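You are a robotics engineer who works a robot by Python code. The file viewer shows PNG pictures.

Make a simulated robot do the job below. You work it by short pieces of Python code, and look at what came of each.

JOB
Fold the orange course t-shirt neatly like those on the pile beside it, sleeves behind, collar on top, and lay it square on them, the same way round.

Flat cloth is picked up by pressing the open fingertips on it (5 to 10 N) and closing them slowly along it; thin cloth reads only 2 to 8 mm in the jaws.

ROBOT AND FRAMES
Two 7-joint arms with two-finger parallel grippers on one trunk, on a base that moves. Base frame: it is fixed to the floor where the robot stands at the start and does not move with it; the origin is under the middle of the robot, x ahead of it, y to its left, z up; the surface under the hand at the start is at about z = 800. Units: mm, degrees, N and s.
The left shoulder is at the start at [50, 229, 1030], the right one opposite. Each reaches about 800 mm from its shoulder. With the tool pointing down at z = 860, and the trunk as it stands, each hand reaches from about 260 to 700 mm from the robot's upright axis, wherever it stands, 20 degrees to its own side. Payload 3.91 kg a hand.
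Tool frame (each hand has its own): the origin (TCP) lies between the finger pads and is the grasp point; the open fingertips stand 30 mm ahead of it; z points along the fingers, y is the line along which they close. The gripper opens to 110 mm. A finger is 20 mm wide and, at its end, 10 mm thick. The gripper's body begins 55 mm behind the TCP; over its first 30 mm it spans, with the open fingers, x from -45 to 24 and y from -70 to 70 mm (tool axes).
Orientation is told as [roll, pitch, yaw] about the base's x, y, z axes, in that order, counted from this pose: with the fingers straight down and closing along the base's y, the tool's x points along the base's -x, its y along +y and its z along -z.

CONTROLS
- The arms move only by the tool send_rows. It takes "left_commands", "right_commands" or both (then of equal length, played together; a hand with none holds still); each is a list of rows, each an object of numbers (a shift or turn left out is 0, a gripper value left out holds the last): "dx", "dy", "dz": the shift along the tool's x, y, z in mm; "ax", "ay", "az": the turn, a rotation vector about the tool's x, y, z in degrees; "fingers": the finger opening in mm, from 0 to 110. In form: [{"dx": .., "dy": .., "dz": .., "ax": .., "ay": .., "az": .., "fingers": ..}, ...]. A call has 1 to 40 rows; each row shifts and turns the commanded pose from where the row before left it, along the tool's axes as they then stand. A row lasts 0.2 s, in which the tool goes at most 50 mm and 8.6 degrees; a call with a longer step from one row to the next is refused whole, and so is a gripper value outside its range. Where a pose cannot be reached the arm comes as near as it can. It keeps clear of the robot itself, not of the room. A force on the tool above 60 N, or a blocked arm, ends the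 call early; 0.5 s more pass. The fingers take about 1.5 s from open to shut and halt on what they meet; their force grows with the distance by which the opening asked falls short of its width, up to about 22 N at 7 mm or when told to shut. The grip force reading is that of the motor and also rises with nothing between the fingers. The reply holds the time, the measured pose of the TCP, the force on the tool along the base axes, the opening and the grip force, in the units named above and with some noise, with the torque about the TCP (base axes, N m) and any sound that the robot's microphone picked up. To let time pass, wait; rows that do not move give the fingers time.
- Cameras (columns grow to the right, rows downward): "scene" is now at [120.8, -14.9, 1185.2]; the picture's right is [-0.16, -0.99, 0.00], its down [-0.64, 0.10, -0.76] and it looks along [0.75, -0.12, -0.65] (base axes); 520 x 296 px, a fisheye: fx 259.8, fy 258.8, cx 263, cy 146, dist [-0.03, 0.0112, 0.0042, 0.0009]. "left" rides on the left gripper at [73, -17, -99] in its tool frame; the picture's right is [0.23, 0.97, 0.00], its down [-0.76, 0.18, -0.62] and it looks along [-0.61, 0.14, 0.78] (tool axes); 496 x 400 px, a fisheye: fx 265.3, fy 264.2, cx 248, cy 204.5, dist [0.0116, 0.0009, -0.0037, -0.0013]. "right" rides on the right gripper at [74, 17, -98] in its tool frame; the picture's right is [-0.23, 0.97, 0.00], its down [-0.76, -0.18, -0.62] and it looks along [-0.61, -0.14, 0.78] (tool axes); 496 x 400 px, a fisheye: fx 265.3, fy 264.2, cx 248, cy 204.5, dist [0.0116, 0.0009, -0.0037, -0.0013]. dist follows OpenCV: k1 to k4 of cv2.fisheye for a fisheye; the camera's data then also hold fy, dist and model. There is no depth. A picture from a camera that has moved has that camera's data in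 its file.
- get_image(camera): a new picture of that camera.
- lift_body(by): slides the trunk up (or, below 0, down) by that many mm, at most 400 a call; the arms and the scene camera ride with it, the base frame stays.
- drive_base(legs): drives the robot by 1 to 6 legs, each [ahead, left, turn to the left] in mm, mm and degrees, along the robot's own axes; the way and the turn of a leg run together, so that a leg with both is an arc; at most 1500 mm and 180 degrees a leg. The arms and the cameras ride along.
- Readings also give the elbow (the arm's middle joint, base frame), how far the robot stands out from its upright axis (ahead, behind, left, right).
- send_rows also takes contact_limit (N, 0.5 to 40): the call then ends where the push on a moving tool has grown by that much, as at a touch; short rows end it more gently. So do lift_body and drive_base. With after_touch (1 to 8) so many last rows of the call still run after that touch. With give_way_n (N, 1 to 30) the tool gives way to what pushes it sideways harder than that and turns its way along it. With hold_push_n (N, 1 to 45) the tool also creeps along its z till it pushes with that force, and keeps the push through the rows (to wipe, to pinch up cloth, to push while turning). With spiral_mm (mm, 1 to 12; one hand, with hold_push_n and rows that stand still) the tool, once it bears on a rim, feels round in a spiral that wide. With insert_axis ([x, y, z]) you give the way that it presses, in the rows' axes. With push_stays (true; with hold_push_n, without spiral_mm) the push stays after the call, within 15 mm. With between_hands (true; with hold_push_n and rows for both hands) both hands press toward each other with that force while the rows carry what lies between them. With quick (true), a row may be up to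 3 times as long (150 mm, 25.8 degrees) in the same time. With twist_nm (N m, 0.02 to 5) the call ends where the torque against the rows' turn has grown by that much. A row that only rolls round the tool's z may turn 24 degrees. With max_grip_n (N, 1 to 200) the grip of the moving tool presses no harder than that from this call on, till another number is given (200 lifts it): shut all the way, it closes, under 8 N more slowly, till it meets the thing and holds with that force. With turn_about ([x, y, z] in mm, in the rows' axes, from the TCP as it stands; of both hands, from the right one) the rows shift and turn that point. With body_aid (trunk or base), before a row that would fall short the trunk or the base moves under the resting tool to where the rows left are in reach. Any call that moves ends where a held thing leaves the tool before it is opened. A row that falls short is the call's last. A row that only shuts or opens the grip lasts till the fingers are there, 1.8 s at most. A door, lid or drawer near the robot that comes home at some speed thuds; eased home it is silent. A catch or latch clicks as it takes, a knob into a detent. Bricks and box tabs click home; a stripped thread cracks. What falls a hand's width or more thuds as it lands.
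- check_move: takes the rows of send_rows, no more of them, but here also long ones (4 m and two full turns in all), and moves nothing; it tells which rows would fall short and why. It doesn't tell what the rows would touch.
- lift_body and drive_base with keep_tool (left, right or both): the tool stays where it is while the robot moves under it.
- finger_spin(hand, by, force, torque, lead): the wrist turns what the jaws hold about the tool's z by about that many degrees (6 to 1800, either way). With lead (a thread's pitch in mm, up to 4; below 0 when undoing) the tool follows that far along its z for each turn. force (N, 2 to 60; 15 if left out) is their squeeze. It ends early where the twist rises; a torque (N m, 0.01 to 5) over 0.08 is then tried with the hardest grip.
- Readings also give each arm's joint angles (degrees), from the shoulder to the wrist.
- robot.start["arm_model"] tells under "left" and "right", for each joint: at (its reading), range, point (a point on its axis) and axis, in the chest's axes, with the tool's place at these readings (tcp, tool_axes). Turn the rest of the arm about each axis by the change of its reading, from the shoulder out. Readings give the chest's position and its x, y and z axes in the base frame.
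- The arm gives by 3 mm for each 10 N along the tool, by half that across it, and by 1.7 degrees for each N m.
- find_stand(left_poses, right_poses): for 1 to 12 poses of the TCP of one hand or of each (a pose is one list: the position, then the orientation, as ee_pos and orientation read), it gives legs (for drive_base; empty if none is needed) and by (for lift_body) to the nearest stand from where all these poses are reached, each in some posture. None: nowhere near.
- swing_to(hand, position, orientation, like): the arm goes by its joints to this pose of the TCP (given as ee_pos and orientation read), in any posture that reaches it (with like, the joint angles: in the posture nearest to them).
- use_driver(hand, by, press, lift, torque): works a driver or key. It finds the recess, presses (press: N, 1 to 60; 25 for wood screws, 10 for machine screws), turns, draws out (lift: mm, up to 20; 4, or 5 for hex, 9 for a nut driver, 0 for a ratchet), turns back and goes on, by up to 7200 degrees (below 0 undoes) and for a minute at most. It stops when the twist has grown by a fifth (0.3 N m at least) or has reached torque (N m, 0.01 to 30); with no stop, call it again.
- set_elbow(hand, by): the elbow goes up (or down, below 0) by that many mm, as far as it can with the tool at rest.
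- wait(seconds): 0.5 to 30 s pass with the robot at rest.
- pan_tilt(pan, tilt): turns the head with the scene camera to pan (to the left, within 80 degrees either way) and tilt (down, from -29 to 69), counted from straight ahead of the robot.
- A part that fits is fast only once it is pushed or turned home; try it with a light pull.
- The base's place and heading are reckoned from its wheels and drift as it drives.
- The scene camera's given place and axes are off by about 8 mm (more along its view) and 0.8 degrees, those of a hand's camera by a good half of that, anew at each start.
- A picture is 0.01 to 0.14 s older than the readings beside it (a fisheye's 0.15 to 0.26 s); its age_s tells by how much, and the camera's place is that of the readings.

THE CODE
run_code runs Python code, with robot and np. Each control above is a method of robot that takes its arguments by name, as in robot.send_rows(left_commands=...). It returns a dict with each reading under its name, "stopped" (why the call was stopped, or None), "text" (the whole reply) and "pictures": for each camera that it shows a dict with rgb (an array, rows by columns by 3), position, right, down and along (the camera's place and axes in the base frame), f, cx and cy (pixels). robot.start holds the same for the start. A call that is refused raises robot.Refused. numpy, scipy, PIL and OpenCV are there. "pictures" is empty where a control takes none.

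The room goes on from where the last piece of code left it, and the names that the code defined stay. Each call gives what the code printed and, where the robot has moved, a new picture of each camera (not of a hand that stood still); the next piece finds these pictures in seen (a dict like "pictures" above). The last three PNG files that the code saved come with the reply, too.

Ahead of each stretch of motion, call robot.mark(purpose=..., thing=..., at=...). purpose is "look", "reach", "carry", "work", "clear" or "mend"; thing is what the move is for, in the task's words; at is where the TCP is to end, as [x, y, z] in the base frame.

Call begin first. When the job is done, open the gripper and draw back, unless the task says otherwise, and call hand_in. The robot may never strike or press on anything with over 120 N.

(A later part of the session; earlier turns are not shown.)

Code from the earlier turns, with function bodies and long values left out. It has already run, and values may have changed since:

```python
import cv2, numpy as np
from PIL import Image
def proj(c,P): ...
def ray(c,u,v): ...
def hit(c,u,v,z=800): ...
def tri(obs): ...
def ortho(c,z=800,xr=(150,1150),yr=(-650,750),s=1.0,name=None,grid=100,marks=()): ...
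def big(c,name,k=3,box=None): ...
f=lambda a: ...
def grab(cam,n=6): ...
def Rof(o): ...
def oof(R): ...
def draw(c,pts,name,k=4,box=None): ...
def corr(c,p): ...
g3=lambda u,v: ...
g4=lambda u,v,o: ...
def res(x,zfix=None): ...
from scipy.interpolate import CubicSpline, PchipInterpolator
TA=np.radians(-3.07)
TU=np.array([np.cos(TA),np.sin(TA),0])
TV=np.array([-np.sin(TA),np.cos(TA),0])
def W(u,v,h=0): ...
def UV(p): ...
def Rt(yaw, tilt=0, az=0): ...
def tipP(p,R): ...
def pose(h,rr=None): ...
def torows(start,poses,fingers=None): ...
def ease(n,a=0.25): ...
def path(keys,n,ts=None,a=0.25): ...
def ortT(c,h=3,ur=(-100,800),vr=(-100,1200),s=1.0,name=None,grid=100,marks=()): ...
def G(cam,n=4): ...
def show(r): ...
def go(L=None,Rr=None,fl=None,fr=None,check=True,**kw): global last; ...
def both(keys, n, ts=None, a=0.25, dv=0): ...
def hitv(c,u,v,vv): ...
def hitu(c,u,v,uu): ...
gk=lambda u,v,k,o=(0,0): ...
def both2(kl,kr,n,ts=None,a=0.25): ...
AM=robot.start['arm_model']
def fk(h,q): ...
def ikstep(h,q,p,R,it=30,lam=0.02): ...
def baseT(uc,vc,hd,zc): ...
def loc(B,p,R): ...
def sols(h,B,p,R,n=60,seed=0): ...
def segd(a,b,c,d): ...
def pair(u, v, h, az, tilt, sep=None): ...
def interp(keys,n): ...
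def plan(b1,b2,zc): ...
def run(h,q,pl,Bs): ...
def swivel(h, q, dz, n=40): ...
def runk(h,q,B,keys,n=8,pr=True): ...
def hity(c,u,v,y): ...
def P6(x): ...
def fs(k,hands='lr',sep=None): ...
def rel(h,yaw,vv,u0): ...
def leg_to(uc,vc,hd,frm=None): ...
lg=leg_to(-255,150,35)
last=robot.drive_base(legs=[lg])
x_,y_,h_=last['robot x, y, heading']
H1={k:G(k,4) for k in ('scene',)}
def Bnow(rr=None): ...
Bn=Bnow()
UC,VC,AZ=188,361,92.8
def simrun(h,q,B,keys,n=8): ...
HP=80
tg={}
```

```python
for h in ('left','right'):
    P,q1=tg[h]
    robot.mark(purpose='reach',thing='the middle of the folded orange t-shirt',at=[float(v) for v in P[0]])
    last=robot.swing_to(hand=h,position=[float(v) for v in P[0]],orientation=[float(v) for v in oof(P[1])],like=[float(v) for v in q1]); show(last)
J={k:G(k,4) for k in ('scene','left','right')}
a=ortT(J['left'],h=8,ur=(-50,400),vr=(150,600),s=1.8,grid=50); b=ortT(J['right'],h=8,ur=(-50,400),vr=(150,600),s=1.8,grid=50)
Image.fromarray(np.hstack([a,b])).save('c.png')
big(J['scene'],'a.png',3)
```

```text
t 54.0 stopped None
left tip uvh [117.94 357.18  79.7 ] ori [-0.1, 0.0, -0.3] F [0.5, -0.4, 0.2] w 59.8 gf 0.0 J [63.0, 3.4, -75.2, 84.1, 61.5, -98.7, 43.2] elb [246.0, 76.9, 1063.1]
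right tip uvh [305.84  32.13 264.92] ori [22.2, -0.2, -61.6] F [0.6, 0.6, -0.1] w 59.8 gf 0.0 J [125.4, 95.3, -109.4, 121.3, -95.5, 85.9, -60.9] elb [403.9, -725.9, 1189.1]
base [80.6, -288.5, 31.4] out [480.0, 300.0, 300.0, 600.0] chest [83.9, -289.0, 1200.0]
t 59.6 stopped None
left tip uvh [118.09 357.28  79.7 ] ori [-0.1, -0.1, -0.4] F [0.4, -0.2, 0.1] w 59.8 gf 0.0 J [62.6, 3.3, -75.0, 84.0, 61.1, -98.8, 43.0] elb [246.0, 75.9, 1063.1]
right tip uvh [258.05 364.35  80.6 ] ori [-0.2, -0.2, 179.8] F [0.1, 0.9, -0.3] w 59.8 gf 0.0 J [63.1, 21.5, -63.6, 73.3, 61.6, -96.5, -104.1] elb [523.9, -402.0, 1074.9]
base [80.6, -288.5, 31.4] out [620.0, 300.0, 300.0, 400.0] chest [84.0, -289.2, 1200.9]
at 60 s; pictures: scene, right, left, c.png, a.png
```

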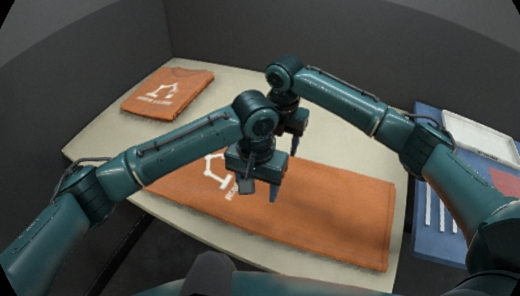

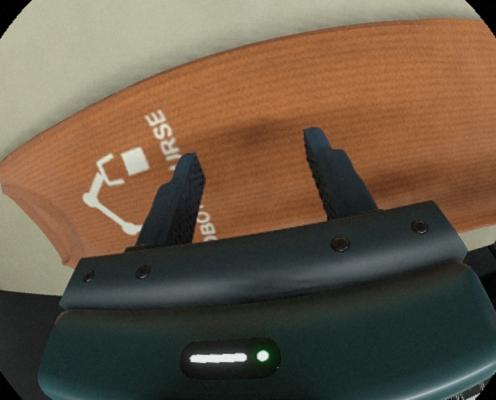

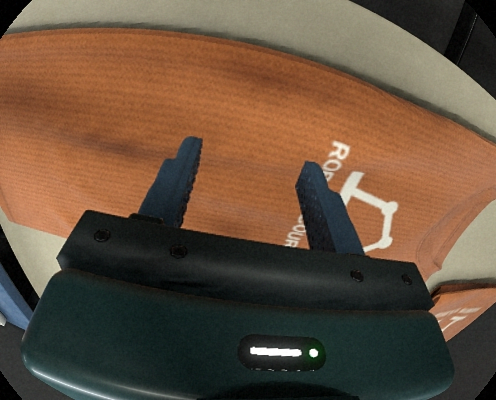

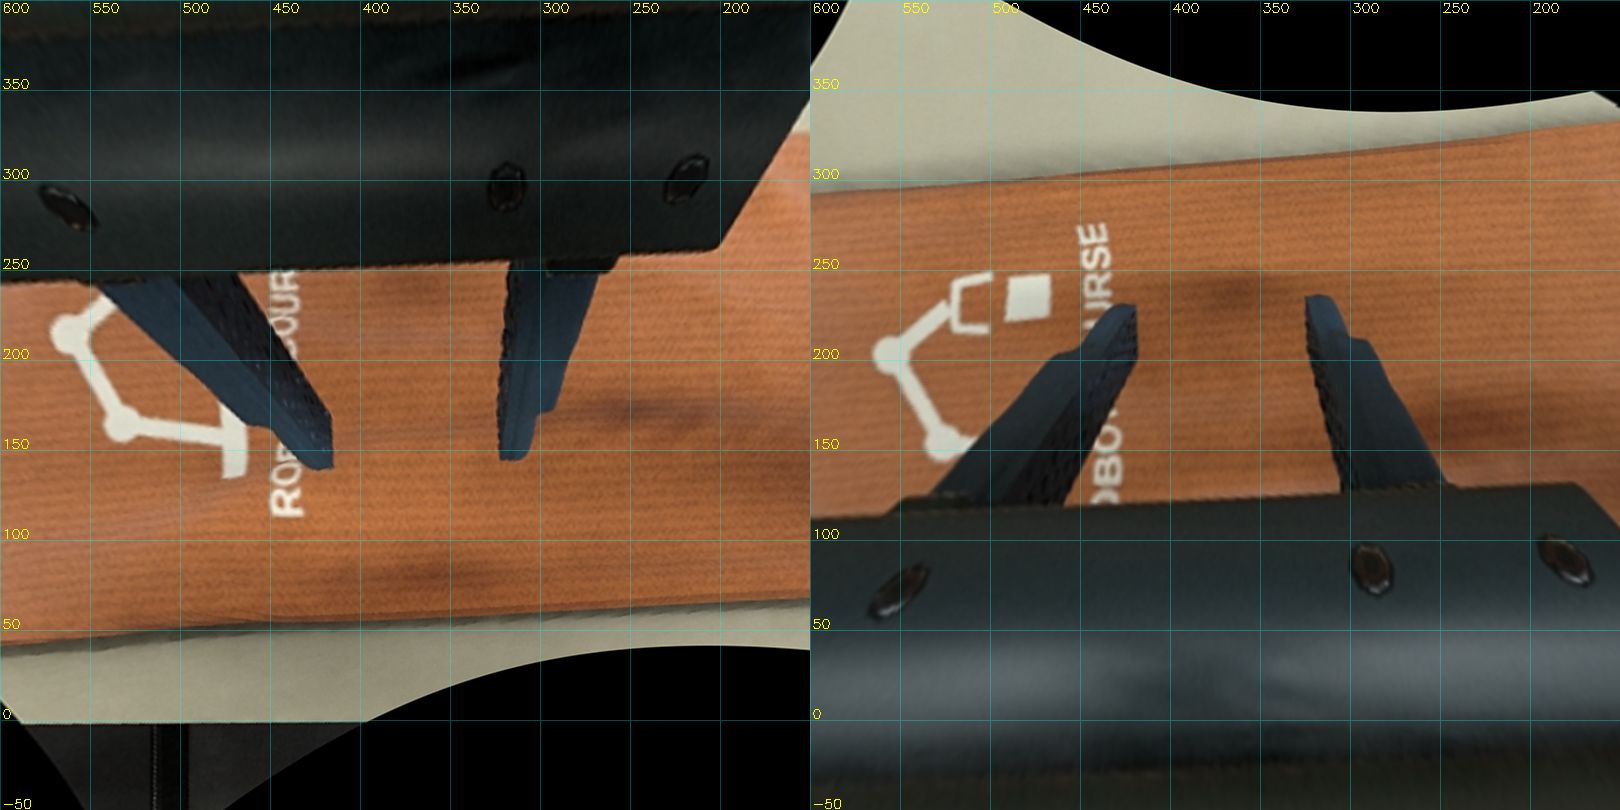

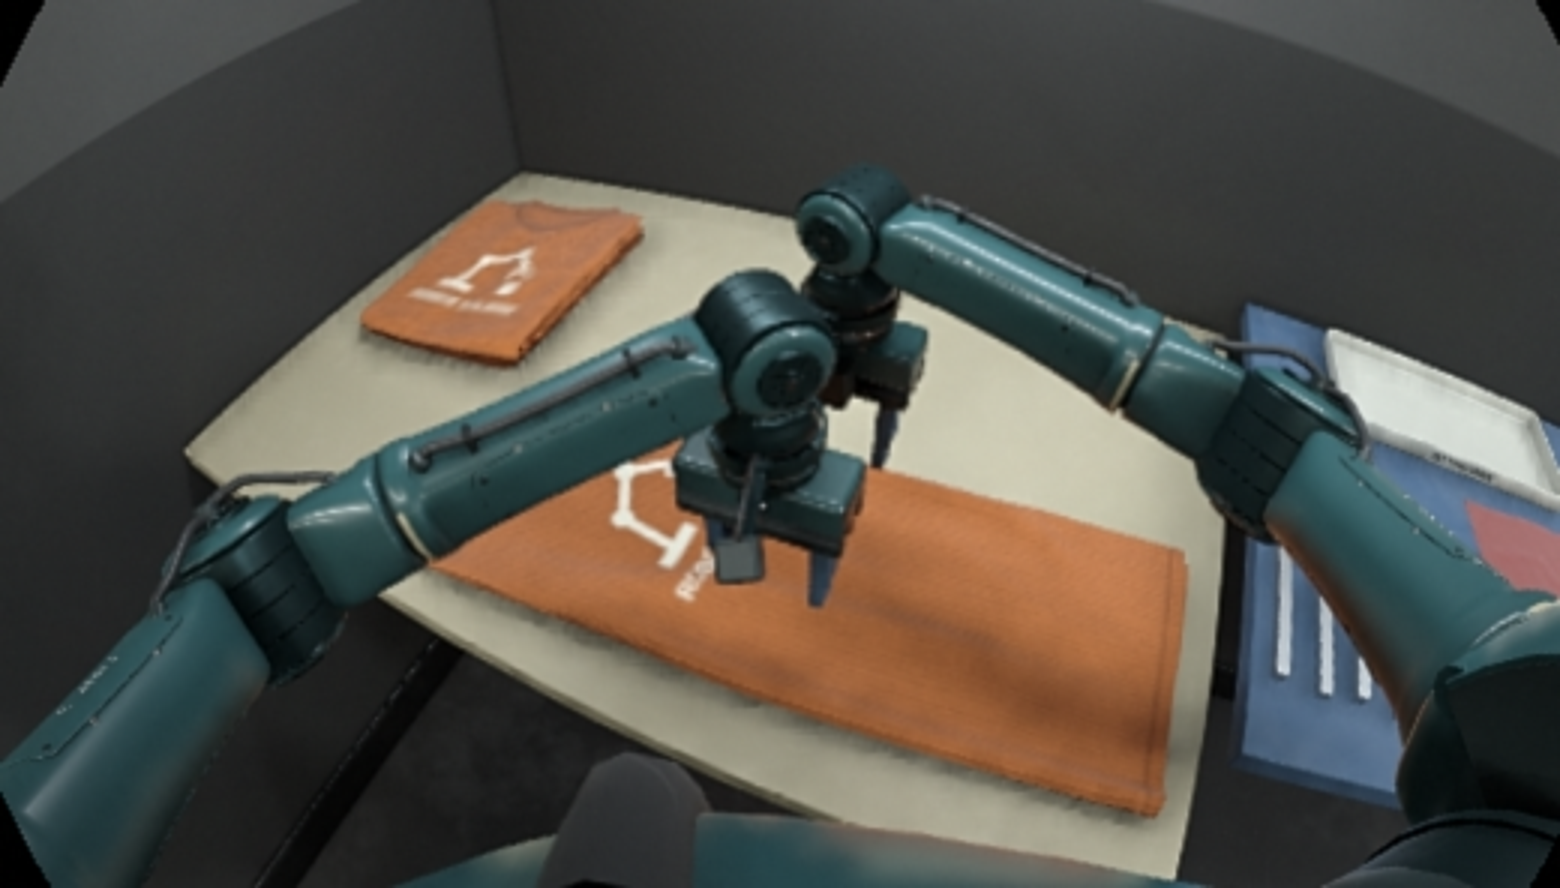

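```python
RL=Rt(AZ-90); RR=Rt(AZ+90)
pL=tipP(W(121,359,16),RL); pR=tipP(W(251,362,16),RR)
robot.mark(purpose='reach',thing='the middle of the folded orange t-shirt',at=list(tipP(W(121,359,2),RL)))
if go(path([pose('left'),(pL,RL)],7),path([pose('right'),(pR,RR)],7),[60]*7,[60]*7):
    z=[dict(dz=0.)]*8
    last=robot.send_rows(left_commands=z,right_commands=z,hold_push_n=9); show(last)
```

```text
t 61.4 stopped None
left tip uvh [120.51 358.82  16.5 ] ori [-0.1, -0.1, -0.4] F [0.5, 0.0, 0.4] w 59.8 gf 0.0 J [57.7, 2.7, -78.4, 77.9, 56.5, -91.6, 39.6] elb [236.0, 65.9, 1037.9]
right tip uvh [251.3  361.52  15.2 ] ori [0.3, 0.0, 179.7] F [0.0, 0.8, -0.2] w 59.8 gf 0.0 J [57.8, 20.1, -66.2, 69.4, 58.0, -89.6, -105.2] elb [511.0, -402.0, 1050.2]
base [80.6, -288.5, 31.4] out [620.0, 300.0, 300.0, 390.0] chest [84.1, -289.2, 1200.9]
["left joints allow a turn about the tool's z of: [220.0, -160.0]", "right joints allow a turn about the tool's z of: [320.0, -70.0]"]
t 63.4 stopped None
left tip uvh [121.11 358.81   3.9 ] ori [0.2, -0.1, -0.3] F [0.4, 0.2, 8.6] w 59.8 gf 0.0 J [56.8, 2.1, -79.0, 75.9, 55.4, -90.2, 38.8] elb [235.0, 62.0, 1034.1]
right tip uvh [251.36 361.43   2.6 ] ori [0.1, 0.3, 179.7] F [0.0, -1.3, 10.1] w 59.8 gf 0.0 J [56.9, 19.6, -66.5, 67.8, 57.2, -87.7, -105.9] elb [508.1, -400.2, 1044.9]
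base [80.6, -288.5, 31.4] out [620.0, 300.0, 300.0, 390.0] chest [82.5, -289.6, 1200.9]
["left joints allow a turn about the tool's z of: [220.0, -160.0]", "right joints allow a turn about the tool's z of: [320.0, -70.0]"]
at 63 s; pictures: scene, right, left
```

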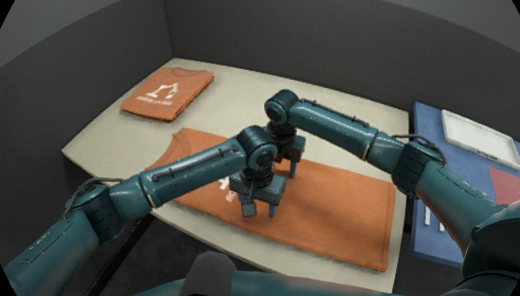

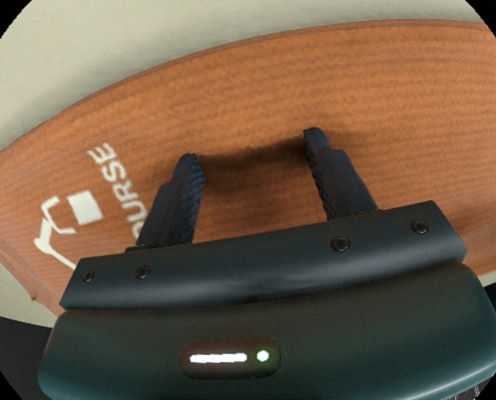

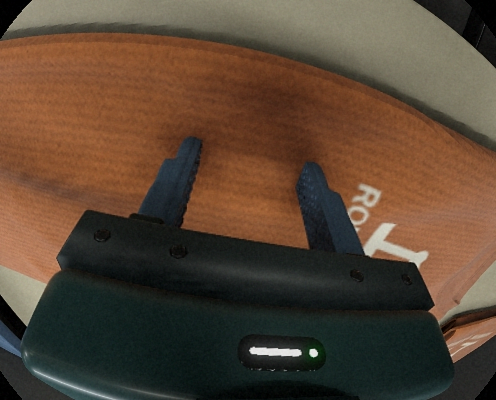

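```python
robot.mark(purpose='work',thing='pinch up the middle of the orange t-shirt',at=list(pose('left')[0]))
z=[dict(fingers=float(w)) for w in np.linspace(56,0,15)]+[dict(fingers=0.)]*1
last=robot.send_rows(left_commands=z,right_commands=z,hold_push_n=9); show(last)
big(G('left'),'a.png',3,box=(50,0,450,280)); big(G('right'),'b.png',3,box=(50,0,450,280)); big(G('scene'),'c.png',4,box=(120,90,420,290))
```

```text
t 74.4 stopped None
left tip uvh [121.79 358.39   3.9 ] ori [0.1, -0.2, -0.4] F [0.5, -0.3, 9.2] w 8.6 gf 14.3 J [56.6, 2.1, -78.8, 75.9, 55.3, -90.1, 38.6] elb [234.9, 61.0, 1033.0]
right tip uvh [251.26 363.23   3.  ] ori [-0.1, 0.1, 179.9] F [-0.5, 0.3, 8.8] w 7.0 gf 9.7 J [56.9, 19.4, -66.4, 67.6, 57.3, -87.7, -106.3] elb [508.1, -398.9, 1044.9]
base [80.6, -288.5, 31.4] out [620.0, 300.0, 300.0, 390.0] chest [82.5, -289.6, 1200.9]
["left joints allow a turn about the tool's z of: [220.0, -160.0]", "right joints allow a turn about the tool's z of: [320.0, -70.0]"]
at 74 s; pictures: scene, right, left, a.png, b.png, c.png
```

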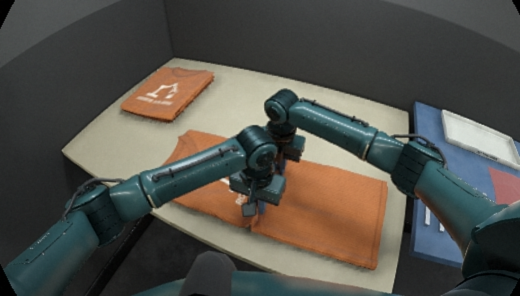

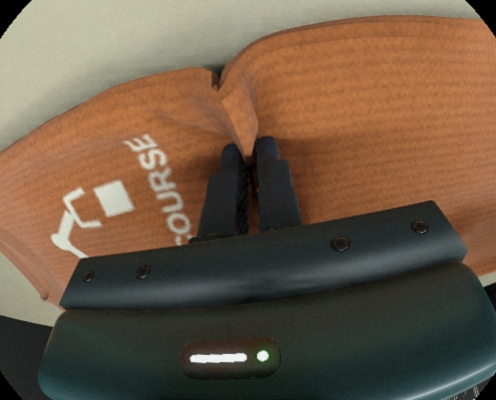

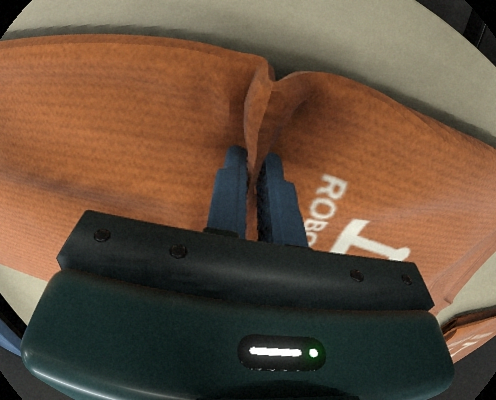

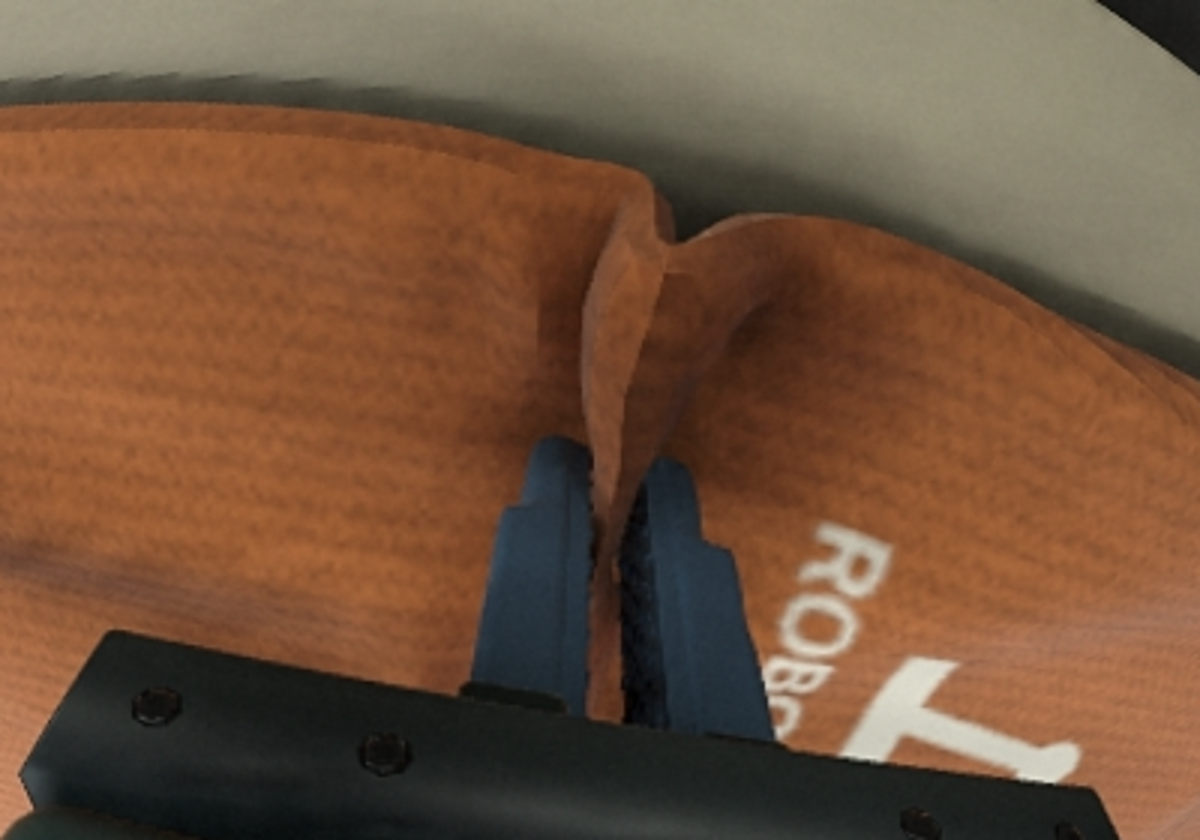

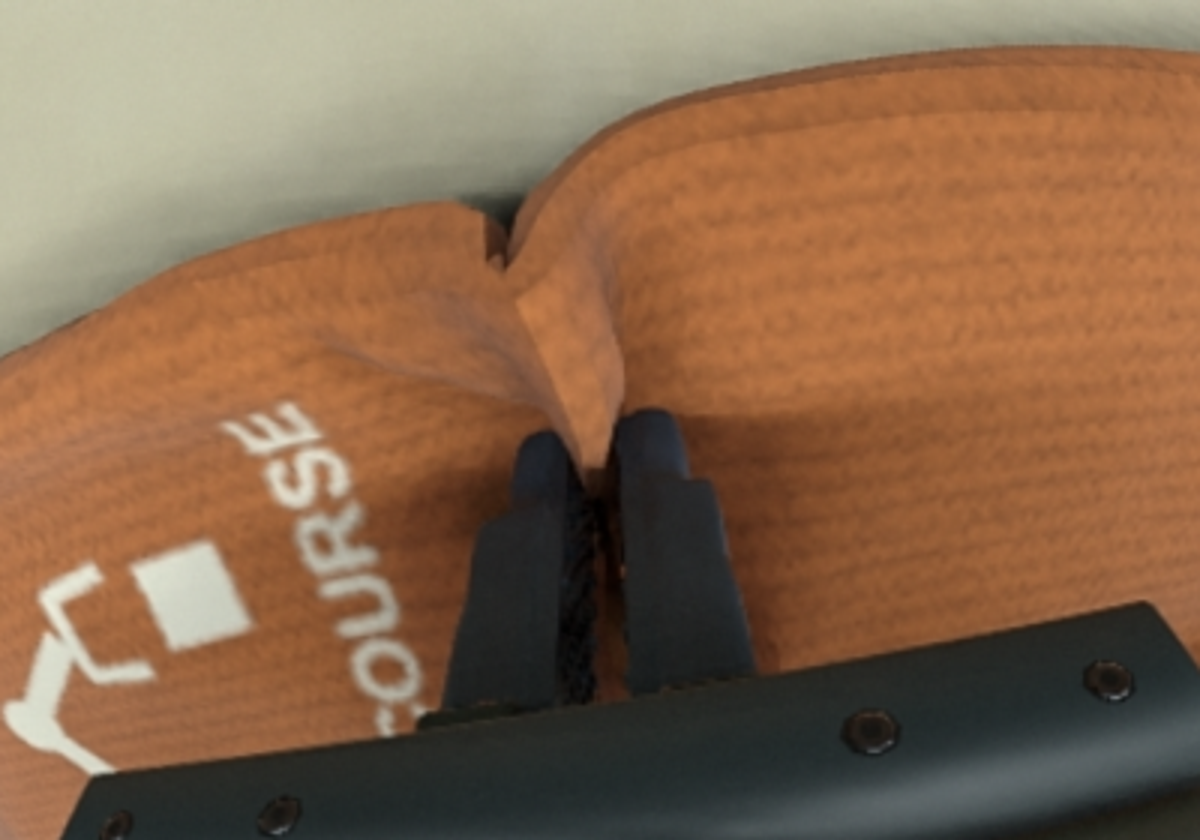

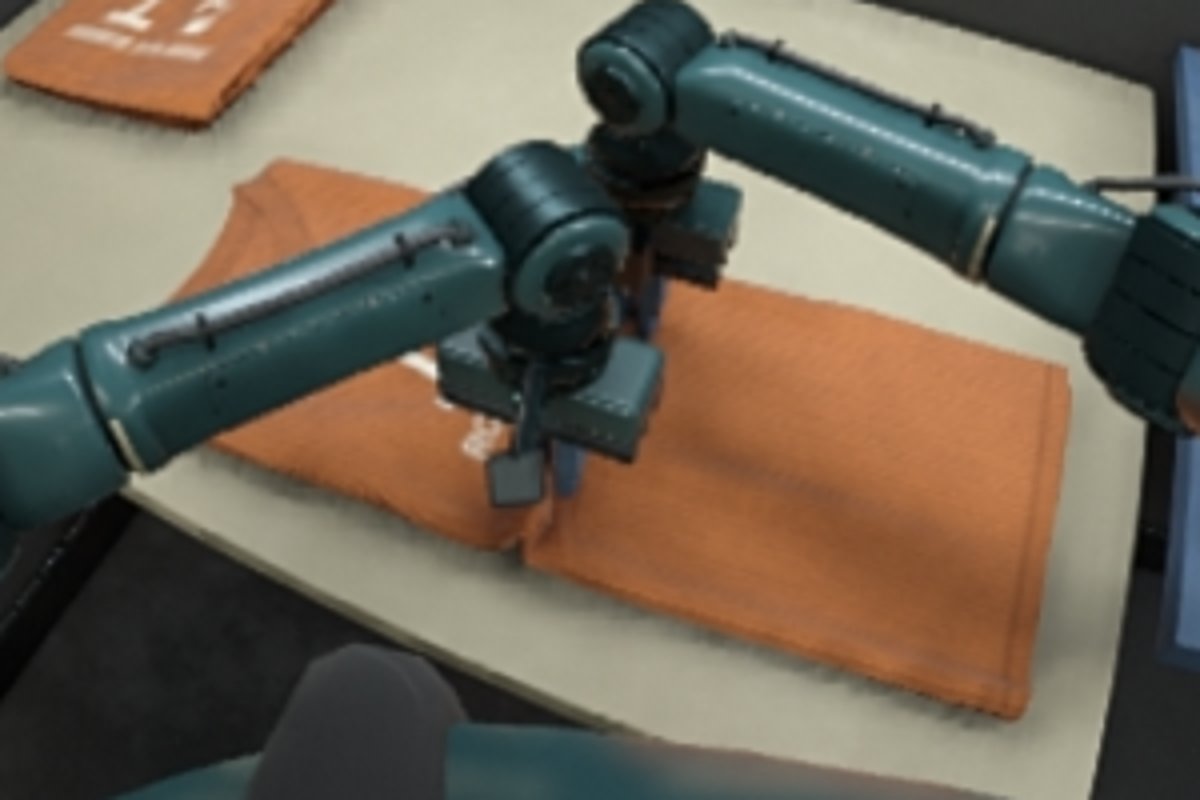

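```python
last=robot.get_image(camera='scene'); print(last['left_grip_width'],last['left_grip_force'],last['right_grip_width'],last['right_grip_force'])
SEP=130
def gop(keys,n,ts=None,a=0.25,send=True,fl=None,**kw):
    ps=[pair(*k) for k in keys]
    # interpolate the pair's own numbers, so that the hands keep their distance
    pl,Rl=pose('left'); pr,Rr_=pose('right'); tl=UV(pl+30*Rl[:,2]); tr=UV(pr+30*Rr_[:,2]); c=(tl+tr)/2
    az0=np.degrees(np.arctan2(tl[1]-tr[1],tl[0]-tr[0]))-90; az0=(az0+180)%360-180
    zz=Rl[:,2]+Rr_[:,2]; zz/=np.linalg.norm(zz); da=np.cos(np.radians(az0))*TU+np.sin(np.radians(az0))*TV
    t0=np.degrees(np.arctan2(zz@da,-zz[2]))
    K=np.array([[c[0],c[1],c[2],az0,t0]]+[list(k) for k in keys],float)
    if ts is None:
        d=np.linalg.norm(np.diff(K*[1,1,1,3,3],axis=0),axis=1); ts=np.r_[0,np.cumsum(d)]/d.sum()
    sp=PchipInterpolator(ts,K) if len(K)>2 else (lambda s:K[0]+(K[1]-K[0])*s)
    PP=[pair(*sp(s)) for s in ease(n,a)]
    L=[p[0] for p in PP]; R=[p[1] for p in PP]
    B=Bnow()
    for h,X in (('left',L),('right',R)):
        q=np.array(last[h+'_joint angles']); rg=np.array(AM[h]['range']); mg=np.full(7,999.); vm=-1e9; er=0; lo=1e9
        for P in X:
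            q,e1,e2=ikstep(h,q,*loc(B,*P)); mg=np.minimum(mg,np.minimum(q-rg[:,0],rg[:,1]-q)); el=UV(B[0]@fk(h,q)[2][3]+B[1]); vm=max(vm,el[1]); er=max(er,e1); lo=min(lo,el[2])
        print('model',h,q.round(),'margins',mg.round(),'elbow',el.round(),'vmax',round(vm),'low',round(lo),'err',round(er,1))
    if send: return go(L,R,fl,fl,**kw)
    print(robot.check_move(left_commands=torows(pose('left'),L),right_commands=torows(pose('right'),R))['text'])
robot.mark(purpose='work',thing='fold the orange t-shirt in half by lifting its middle',at=list(W(121,360,410)))
if gop([[186,361,90,AZ,3],[186,361,385,AZ,30]],24):
    big(G('left'),'a.png',3); big(G('right'),'b.png',3); big(G('scene'),'c.png',3)
```

```text
Traceback (most recent call last):
  File "code38", line 2, in <module>
    last=robot.get_image(camera='scene'); print(last['left_grip_width'],last['left_grip_force'],last['right_grip_width'],last['right_grip_force'])
                                                ~~~~^^^^^^^^^^^^^^^^^^^
KeyError: 'left_grip_width'
at 74 s; pictures: none, as the robot has not moved
```

```python
last=robot.wait(seconds=0.5); show(last)
SEP=130
def gop(keys,n,ts=None,a=0.25,send=True,fl=None,**kw):
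    pl,Rl=pose('left'); pr,Rr_=pose('right'); tl=UV(pl+30*Rl[:,2]); tr=UV(pr+30*Rr_[:,2]); c=(tl+tr)/2
    az0=np.degrees(np.arctan2(tl[1]-tr[1],tl[0]-tr[0]))-90; az0=(az0+180)%360-180
    zz=Rl[:,2]+Rr_[:,2]; zz/=np.linalg.norm(zz); da=np.cos(np.radians(az0))*TU+np.sin(np.radians(az0))*TV
    t0=np.degrees(np.arctan2(zz@da,-zz[2]))
    K=np.array([[c[0],c[1],c[2],az0,t0]]+[list(k) for k in keys],float); print('from',K[0])
    if ts is None:
        d=np.linalg.norm(np.diff(K*[1,1,1,3,3],axis=0),axis=1); ts=np.r_[0,np.cumsum(d)]/d.sum()
    sp=PchipInterpolator(ts,K) if len(K)>2 else (lambda s:K[0]+(K[1]-K[0])*s)
    PP=[pair(*sp(s)) for s in ease(n,a)]
    L=[p[0] for p in PP]; R=[p[1] for p in PP]
    B=Bnow()
    for h,X in (('left',L),('right',R)):
        q=np.array(last[h+'_joint angles']); rg=np.array(AM[h]['range']); mg=np.full(7,999.); vm=-1e9; er=0; lo=1e9
        for P in X:
            q,e1,e2=ikstep(h,q,*loc(B,*P)); mg=np.minimum(mg,np.minimum(q-rg[:,0],rg[:,1]-q)); el=UV(B[0]@fk(h,q)[2][3]+B[1]); vm=max(vm,el[1]); er=max(er,e1); lo=min(lo,el[2])
        print('model',h,q.round(),'margins',mg.round(),'elbow',el.round(),'vmax',round(vm),'low',round(lo),'err',round(er,1))
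    if send: return go(L,R,fl,fl,**kw)
    print(robot.check_move(left_commands=torows(pose('left'),L),right_commands=torows(pose('right'),R))['text'])
if min(last['left_grip_force'],last['right_grip_force'])>15:
    robot.mark(purpose='work',thing='fold the orange t-shirt in half by lifting its middle',at=list(W(121,360,410)))
    if gop([[186,361,90,AZ,3],[186,361,385,AZ,30]],24):
        big(G('left'),'a.png',3); big(G('right'),'b.png',3); big(G('scene'),'c.png',3)
```

```text
t 74.9 stopped None
left tip uvh [121.79 358.39   3.9 ] ori [0.1, -0.2, -0.4] F [0.6, -0.2, 9.2] w 8.6 gf 13.9 J [56.6, 2.1, -78.8, 75.9, 55.3, -90.1, 38.6] elb [234.9, 61.0, 1033.0]
right tip uvh [251.26 363.23   3.  ] ori [-0.1, 0.1, 179.9] F [-0.5, 0.3, 8.9] w 7.0 gf 9.3 J [56.9, 19.4, -66.4, 67.6, 57.3, -87.7, -106.3] elb [508.1, -398.9, 1044.9]
base [80.6, -288.5, 31.4] out [620.0, 300.0, 300.0, 390.0] chest [82.5, -289.6, 1200.9]
at 75 s; pictures: scene
```

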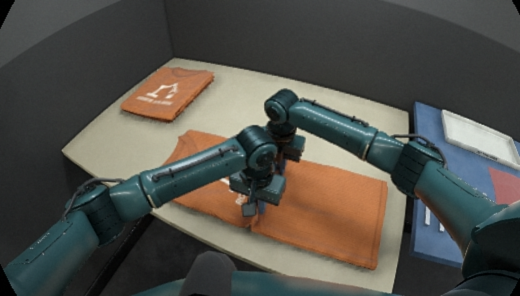

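```python
robot.mark(purpose='work',thing='pinch up the middle of the orange t-shirt',at=list(pose('left')[0]))
z=[dict(fingers=0.)]*3
last=robot.send_rows(left_commands=z,right_commands=z); show(last)
```

```text
t 75.6 stopped None
left tip uvh [121.79 358.39   3.9 ] ori [0.1, -0.2, -0.4] F [0.5, -0.3, 9.2] w 8.6 gf 14.2 J [56.6, 2.1, -78.8, 75.9, 55.3, -90.1, 38.6] elb [234.9, 61.0, 1033.0]
right tip uvh [251.26 363.23   3.  ] ori [-0.1, 0.1, 179.9] F [-0.3, 0.3, 8.9] w 7.0 gf 9.9 J [56.9, 19.4, -66.4, 67.6, 57.3, -87.7, -106.3] elb [508.1, -398.9, 1044.9]
base [80.6, -288.5, 31.4] out [620.0, 300.0, 300.0, 390.0] chest [82.5, -289.6, 1200.9]
["left joints allow a turn about the tool's z of: [220.0, -160.0]", "right joints allow a turn about the tool's z of: [320.0, -70.0]"]
at 76 s; pictures: scene
```

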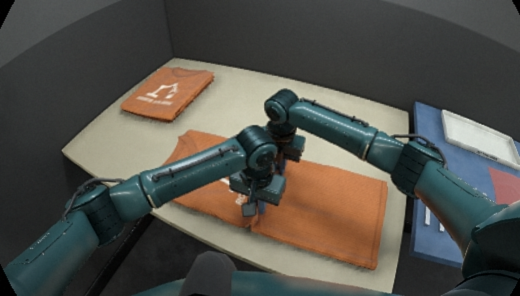

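```python
robot.mark(purpose='work',thing='fold the orange t-shirt in half by lifting its middle',at=list(W(121,360,410)))
if gop([[186,361,90,AZ,3],[186,361,385,AZ,30]],24):
    big(G('left'),'a.png',3); big(G('right'),'b.png',3); big(G('scene'),'c.png',3)
```

```text
from [186.52 360.81   3.45  92.14   0.1 ]
model left [ 120.  -12.  -92.   69.  100. -115.   45.] margins [ 50.  11.  55.  59.  64.   0. 120.] elbow [-91. 455. 551.] vmax 529 low 235 err 0.0
model right [  80.   29.  -39.   88.   81. -105.  -97.] margins [90. 42. 81. 55. 83.  9. 66.] elbow [213.  42. 368.] vmax 75 low 246 err 0.0
t 80.9 stopped None
left tip uvh [122.09 358.95 379.92] ori [30.0, 0.2, -0.1] F [0.8, 0.1, -0.7] w 8.1 gf 13.4 J [128.9, -13.7, -103.8, 69.0, 112.0, -105.9, 42.3] elb [255.1, -24.9, 1383.2]
right tip uvh [250.35 364.64 379.47] ori [-29.8, 0.2, 179.5] F [-0.4, 0.3, -0.7] w 4.9 gf 22.2 J [81.1, 31.5, -42.9, 89.6, 82.9, -102.2, -95.7] elb [555.0, -445.9, 1173.0]
base [80.6, -288.5, 31.4] out [580.0, 300.0, 300.0, 450.0] chest [84.0, -288.9, 1200.6]
["left joints allow a turn about the tool's z of: [210.0, -140.0]", "right joints allow a turn about the tool's z of: [270.0, -70.0]"]
at 82 s; pictures: scene, right, left, a.png, b.png, c.png
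```

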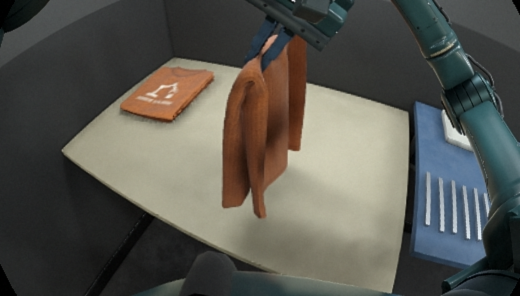

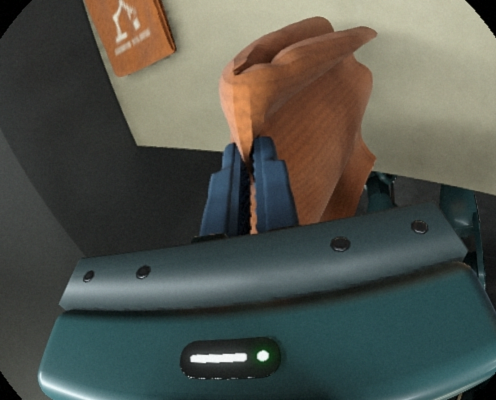

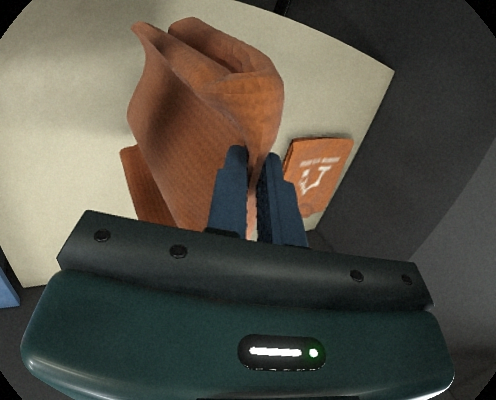

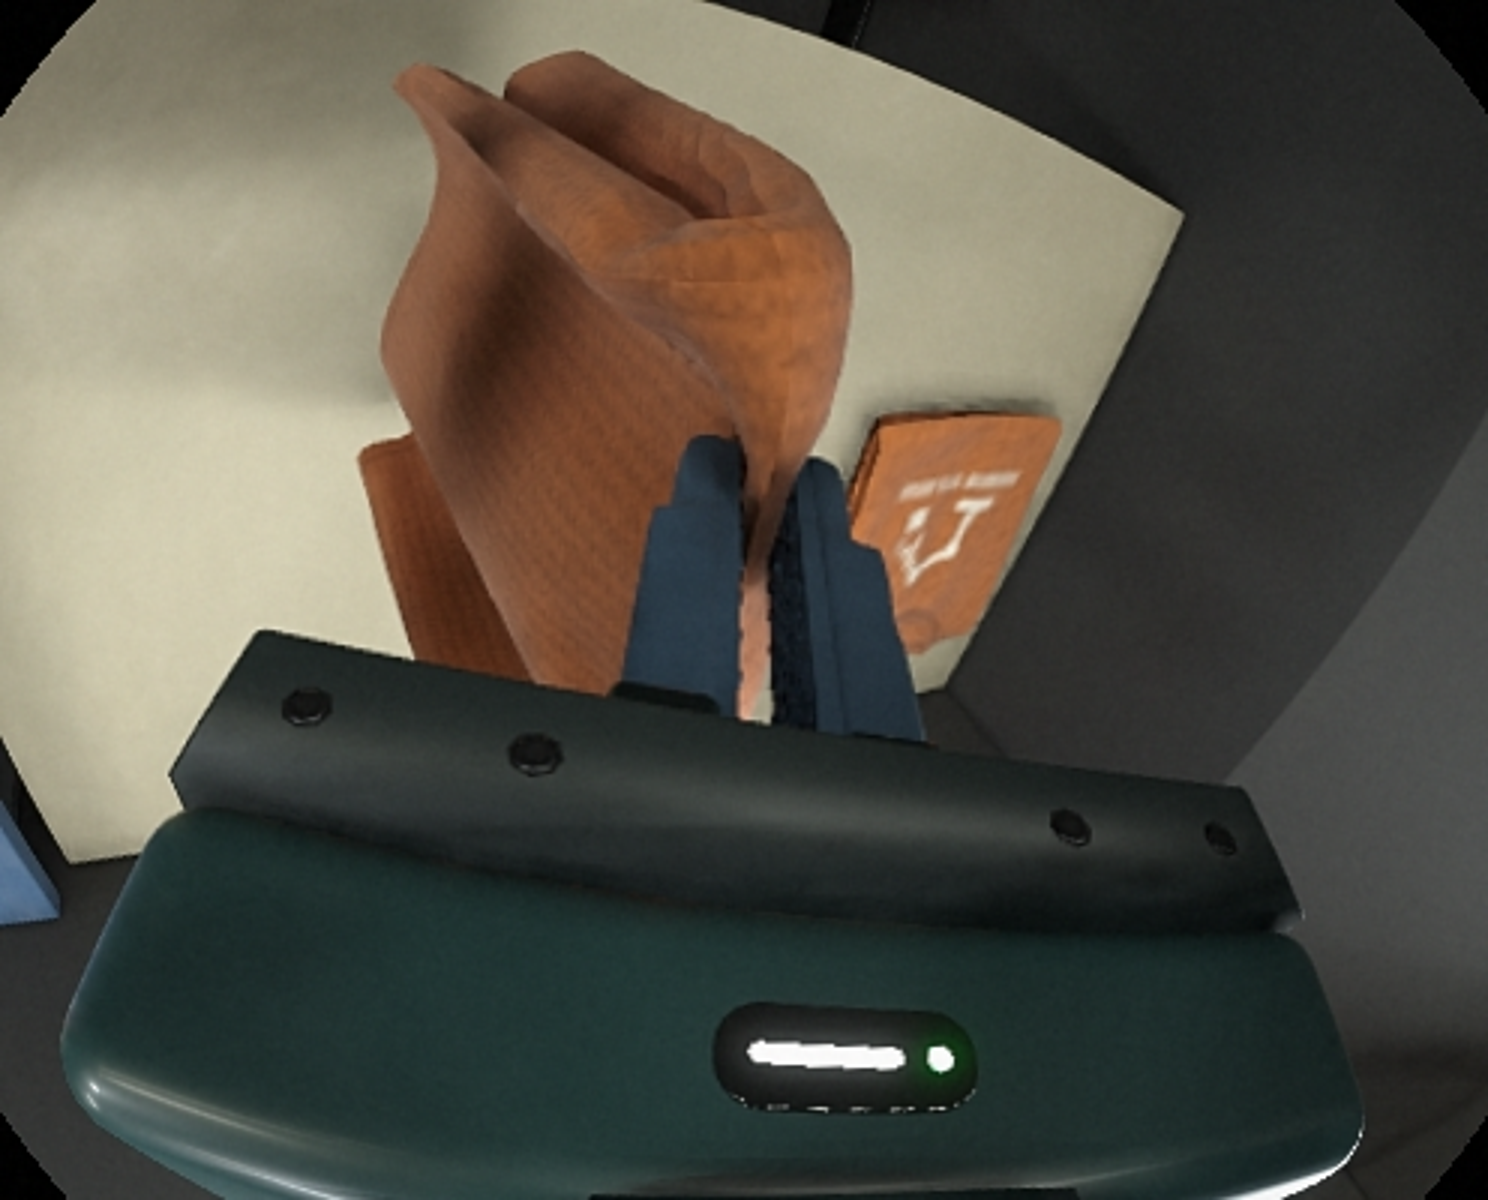

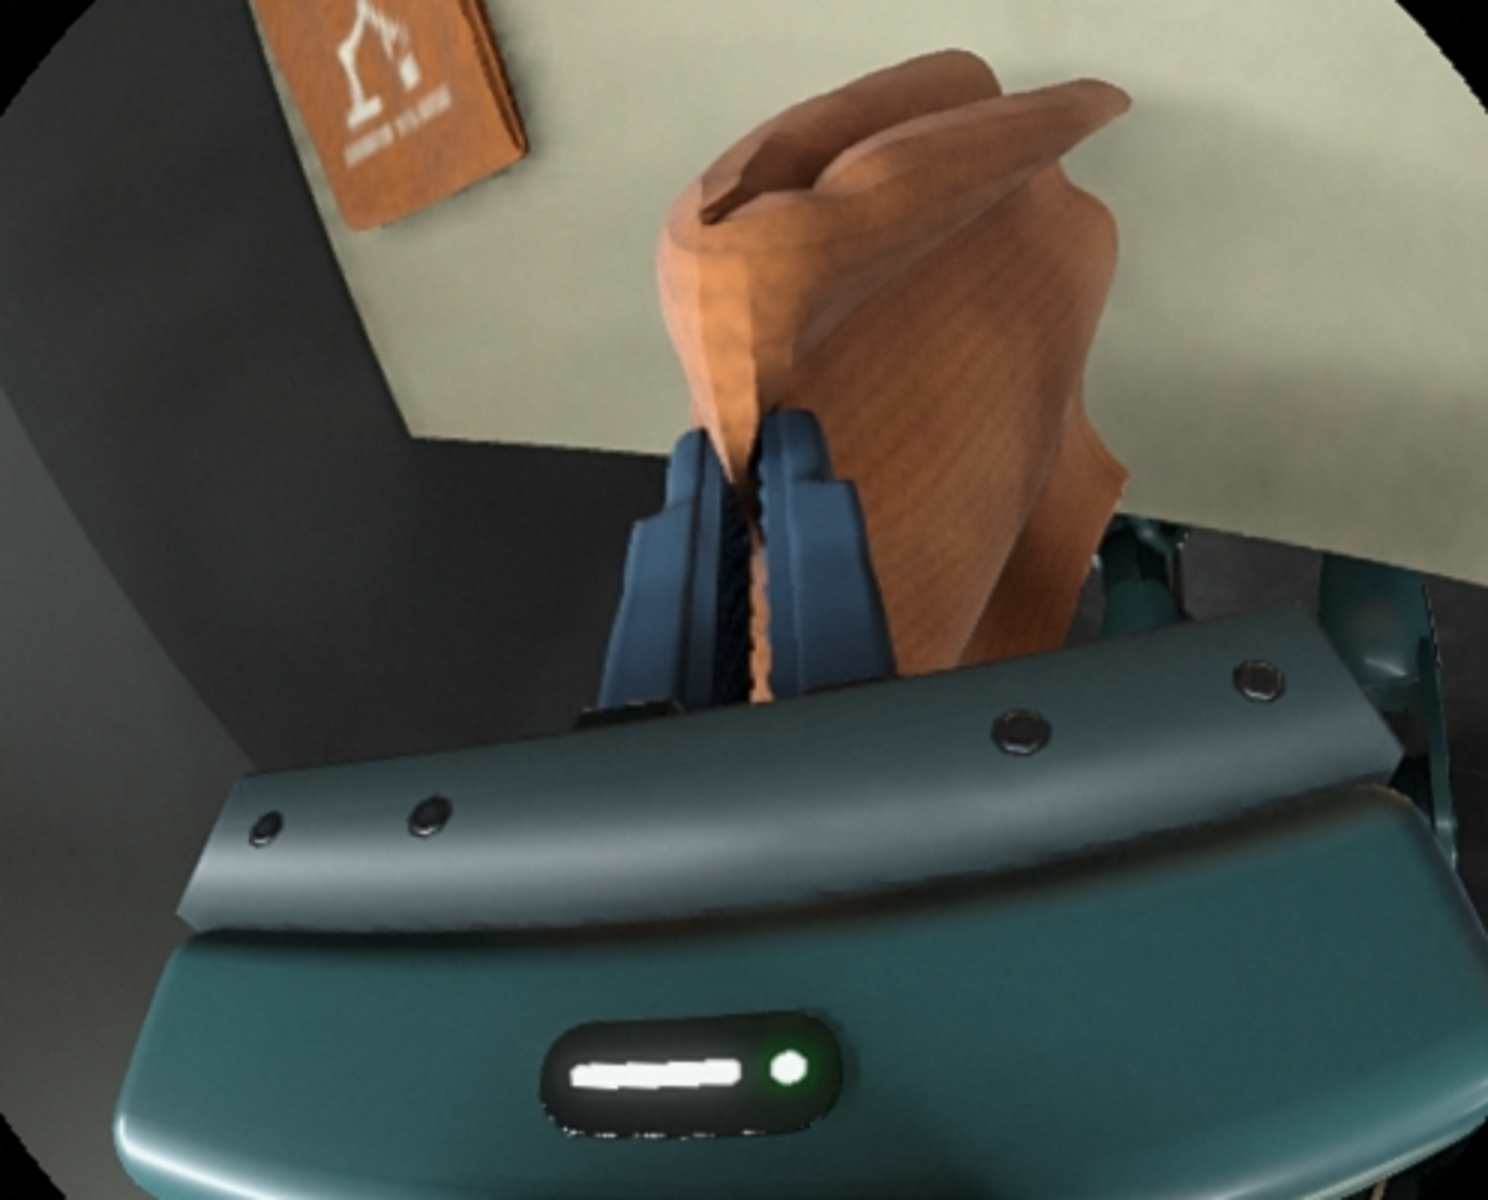

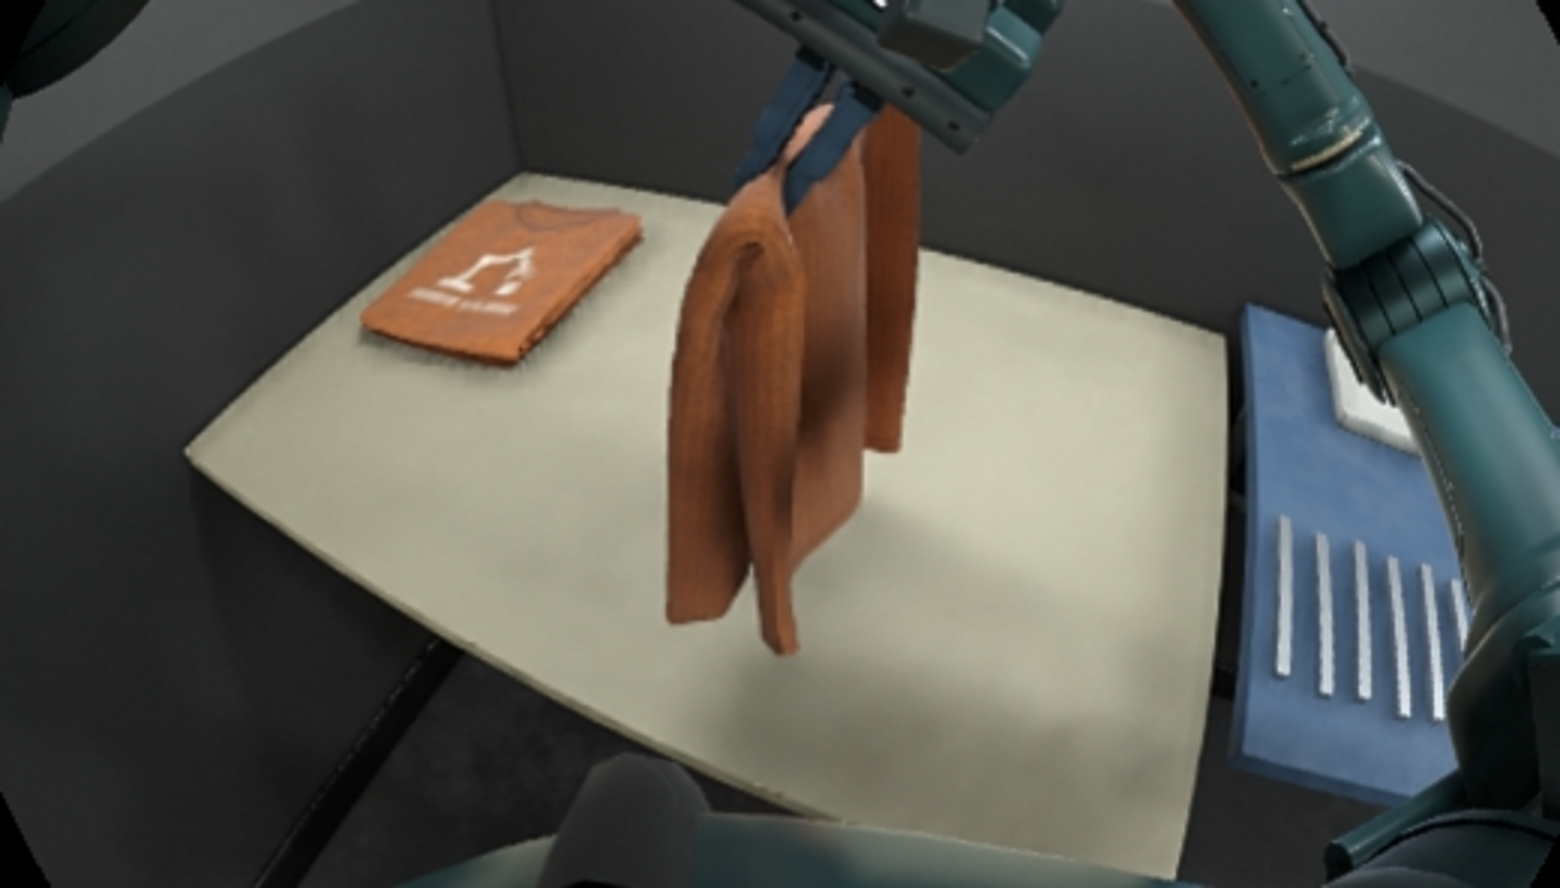

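```python
K1={k:G(k,3) for k in ('scene','left','right')}
print('hem corner near',UV(tri([(K1['scene'],*g3(790,652)),(K1['left'],*g3(400,75))])[0]))
print('shoulder near',UV(tri([(K1['scene'],*g3(672,622)),(K1['left'],*g3(580,52))])[0]))
print('hem corner far',UV(tri([(K1['scene'],*g3(897,450)),(K1['right'],*g3(1130,100)),(K1['left'],*g3(360,455))])[0]))
def rel2(f,l,b):
    a=np.radians(b[2]); return [b[0]+f*np.cos(a)-l*np.sin(a), b[1]+f*np.sin(a)+l*np.cos(a)]
def bnow():
    B=Bnow(); c=UV(B[1]); return (c[0],c[1],np.degrees(np.arctan2(B[0][1,0],B[0][0,0])-TA))
bn=bnow(); print(bn)
b2=(-158,752,8); Bb=baseT(*b2,1200)
tgt=rel2(570,80,bn)+[400,bn[2]-2.4,72]; print(tgt, rel2(570,80,b2))
gop([tgt],22,send=False)
for i,h in enumerate(('left','right')):
    q=np.array(last[h+'_joint angles'])
    q=runk(h,q,Bnow(),[[186,361,380,92.8,30],tgt],n=20)
    for dz in ((-400,) if h=='left' else (-1,-60,-120)):
        q2=swivel(h,q,dz); print(' swivel',dz,q2.round(),(fk(h,q2)[2][3]-fk(h,q)[2][3]).round())
        runk(h,q2,Bb,[rel2(570,80,b2)+[400,5.6,72],[648,923,375,5.6,88],[560,914,300,5.6,70],[312,891,45,5.6,45],[270,887,130,5.6,40]])
```

```text
hem corner near [ 69.6  324.67  79.93]
shoulder near [ 46.57 401.94 101.28]
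hem corner far [283.39 324.31  72.3 ]
(np.float64(-262.6370188469894), np.float64(163.56896506112076), np.float64(34.42188678163452))
[np.float64(162.33205389668558), np.float64(551.7716018519868), 400, np.float64(32.02188678163452), 72] [np.float64(395.3189511058899), np.float64(910.550113046563)]
from [186.22 361.8  379.69  92.54  29.9 ]
model left [ 135.   38. -128.  122.   36.  -61.   16.] margins [ 33.  10.  19.  22.  52.  10. 130.] elbow [-296.  633.  573.] vmax 633 low 573 err 0.0
model right [  79.    8.  -67.  105.    9. -102.  -21.] margins [89. 31. 80. 32. 81. 13. 77.] elbow [173. 156. 349.] vmax 156 low 341 err 0.0
every row is in reach
   left [162. 552. 400.  32.  72.] [ 135.   38. -128.  122.   36.  -60.   16.] el [-296.  633.  573.] err 0.0 mg 10 vmax 633
 swivel -400 [ 41.  -9. -10. 122. -10. -93. -87.] [  29. -228. -389.]
   left [648. 923. 375.   6.  88.] [ 62.  -9.  -5.  53. -16. -28. -75.] el [143. 977. 273.] err 0.0 mg 14 vmax 979
   left [560. 914. 300.   6.  70.] [ 47.  -8.  -8.  81. -10. -59. -82.] el [101. 973. 205.] err 0.0 mg 14 vmax 979
   left [312. 891.  45.   6.  45.] [ -2.  -5. -13. 116. -12. -71. -82.] el [-129.  956.   91.] err 0.0 mg 14 vmax 979
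   left [270. 887. 130.   6.  40.] [  3.  -8. -15. 132. -14. -96. -86.] el [-99. 942.  95.] err 0.0 mg 12 vmax 979
   right [162. 552. 400.  32.  72.] [  79.    8.  -66.  105.    9. -102.  -21.] el [173. 157. 349.] err 0.0 mg 13 vmax 157
 swivel -1 [  78.    7.  -66.  105.    8. -103.  -22.] [-1.  2. -4.]
   right [648. 923. 375.   6.  88.] [ 83.  -7. -71.  33. -13. -41.  -9.] el [216. 633. 367.] err 0.0 mg 16 vmax 633
   right [560. 914. 300.   6.  70.] [ 74.   5. -69.  68.   5. -67. -23.] el [222. 568. 322.] err 0.0 mg 16 vmax 633
   right [312. 891.  45.   6.  45.] [ 45.  13. -80. 101.   2. -90.  -8.] el [148. 511. 186.] err 0.0 mg 16 vmax 633
   right [270. 887. 130.   6.  40.] [  49.   11.  -73.  115.   12. -108.  -11.] el [163. 525. 203.] err 0.0 mg 7 vmax 633
 swivel -60 [  66.    0.  -54.  105.   -6. -103.  -37.] [-17.  37. -62.]
   right [648. 923. 375.   6.  88.] [ 78.  -9. -56.  33. -23. -40. -16.] el [210. 640. 350.] err 0.0 mg 14 vmax 640
   right [560. 914. 300.   6.  70.] [ 66.  -0. -53.  68.  -5. -67. -34.] el [206. 588. 283.] err 0.0 mg 14 vmax 640
   right [312. 891.  45.   6.  45.] [ 31.   9. -65. 101.  -9. -89. -22.] el [ 94. 525. 141.] err 0.0 mg 14 vmax 640
   right [270. 887. 130.   6.  40.] [  35.    5.  -61.  115.   -3. -109.  -28.] el [109. 548. 151.] err 0.0 mg 6 vmax 640
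 swivel -120 [ 52. -13. -39. 105. -25. -97. -57.] [ -61.  107. -121.]
   right [648. 923. 375.   6.  88.] [ 74. -14. -35.  33. -38. -36. -25.] el [199. 658. 332.] err 0.0 mg 9 vmax 658
   right [560. 914. 300.   6.  70.] [ 56. -10. -33.  68. -20. -64. -49.] el [173. 633. 245.] err 0.0 mg 9 vmax 658
   right [312. 891.  45.   6.  45.] [ 14.  -3. -46. 101. -25. -82. -43.] el [  5. 575. 103.] err 0.0 mg 9 vmax 658
   right [270. 887. 130.   6.  40.] [  16.   -9.  -46.  115.  -24. -103.  -52.] el [ 14. 607. 112.] err 0.0 mg 9 vmax 658
at 82 s; pictures: scene
```

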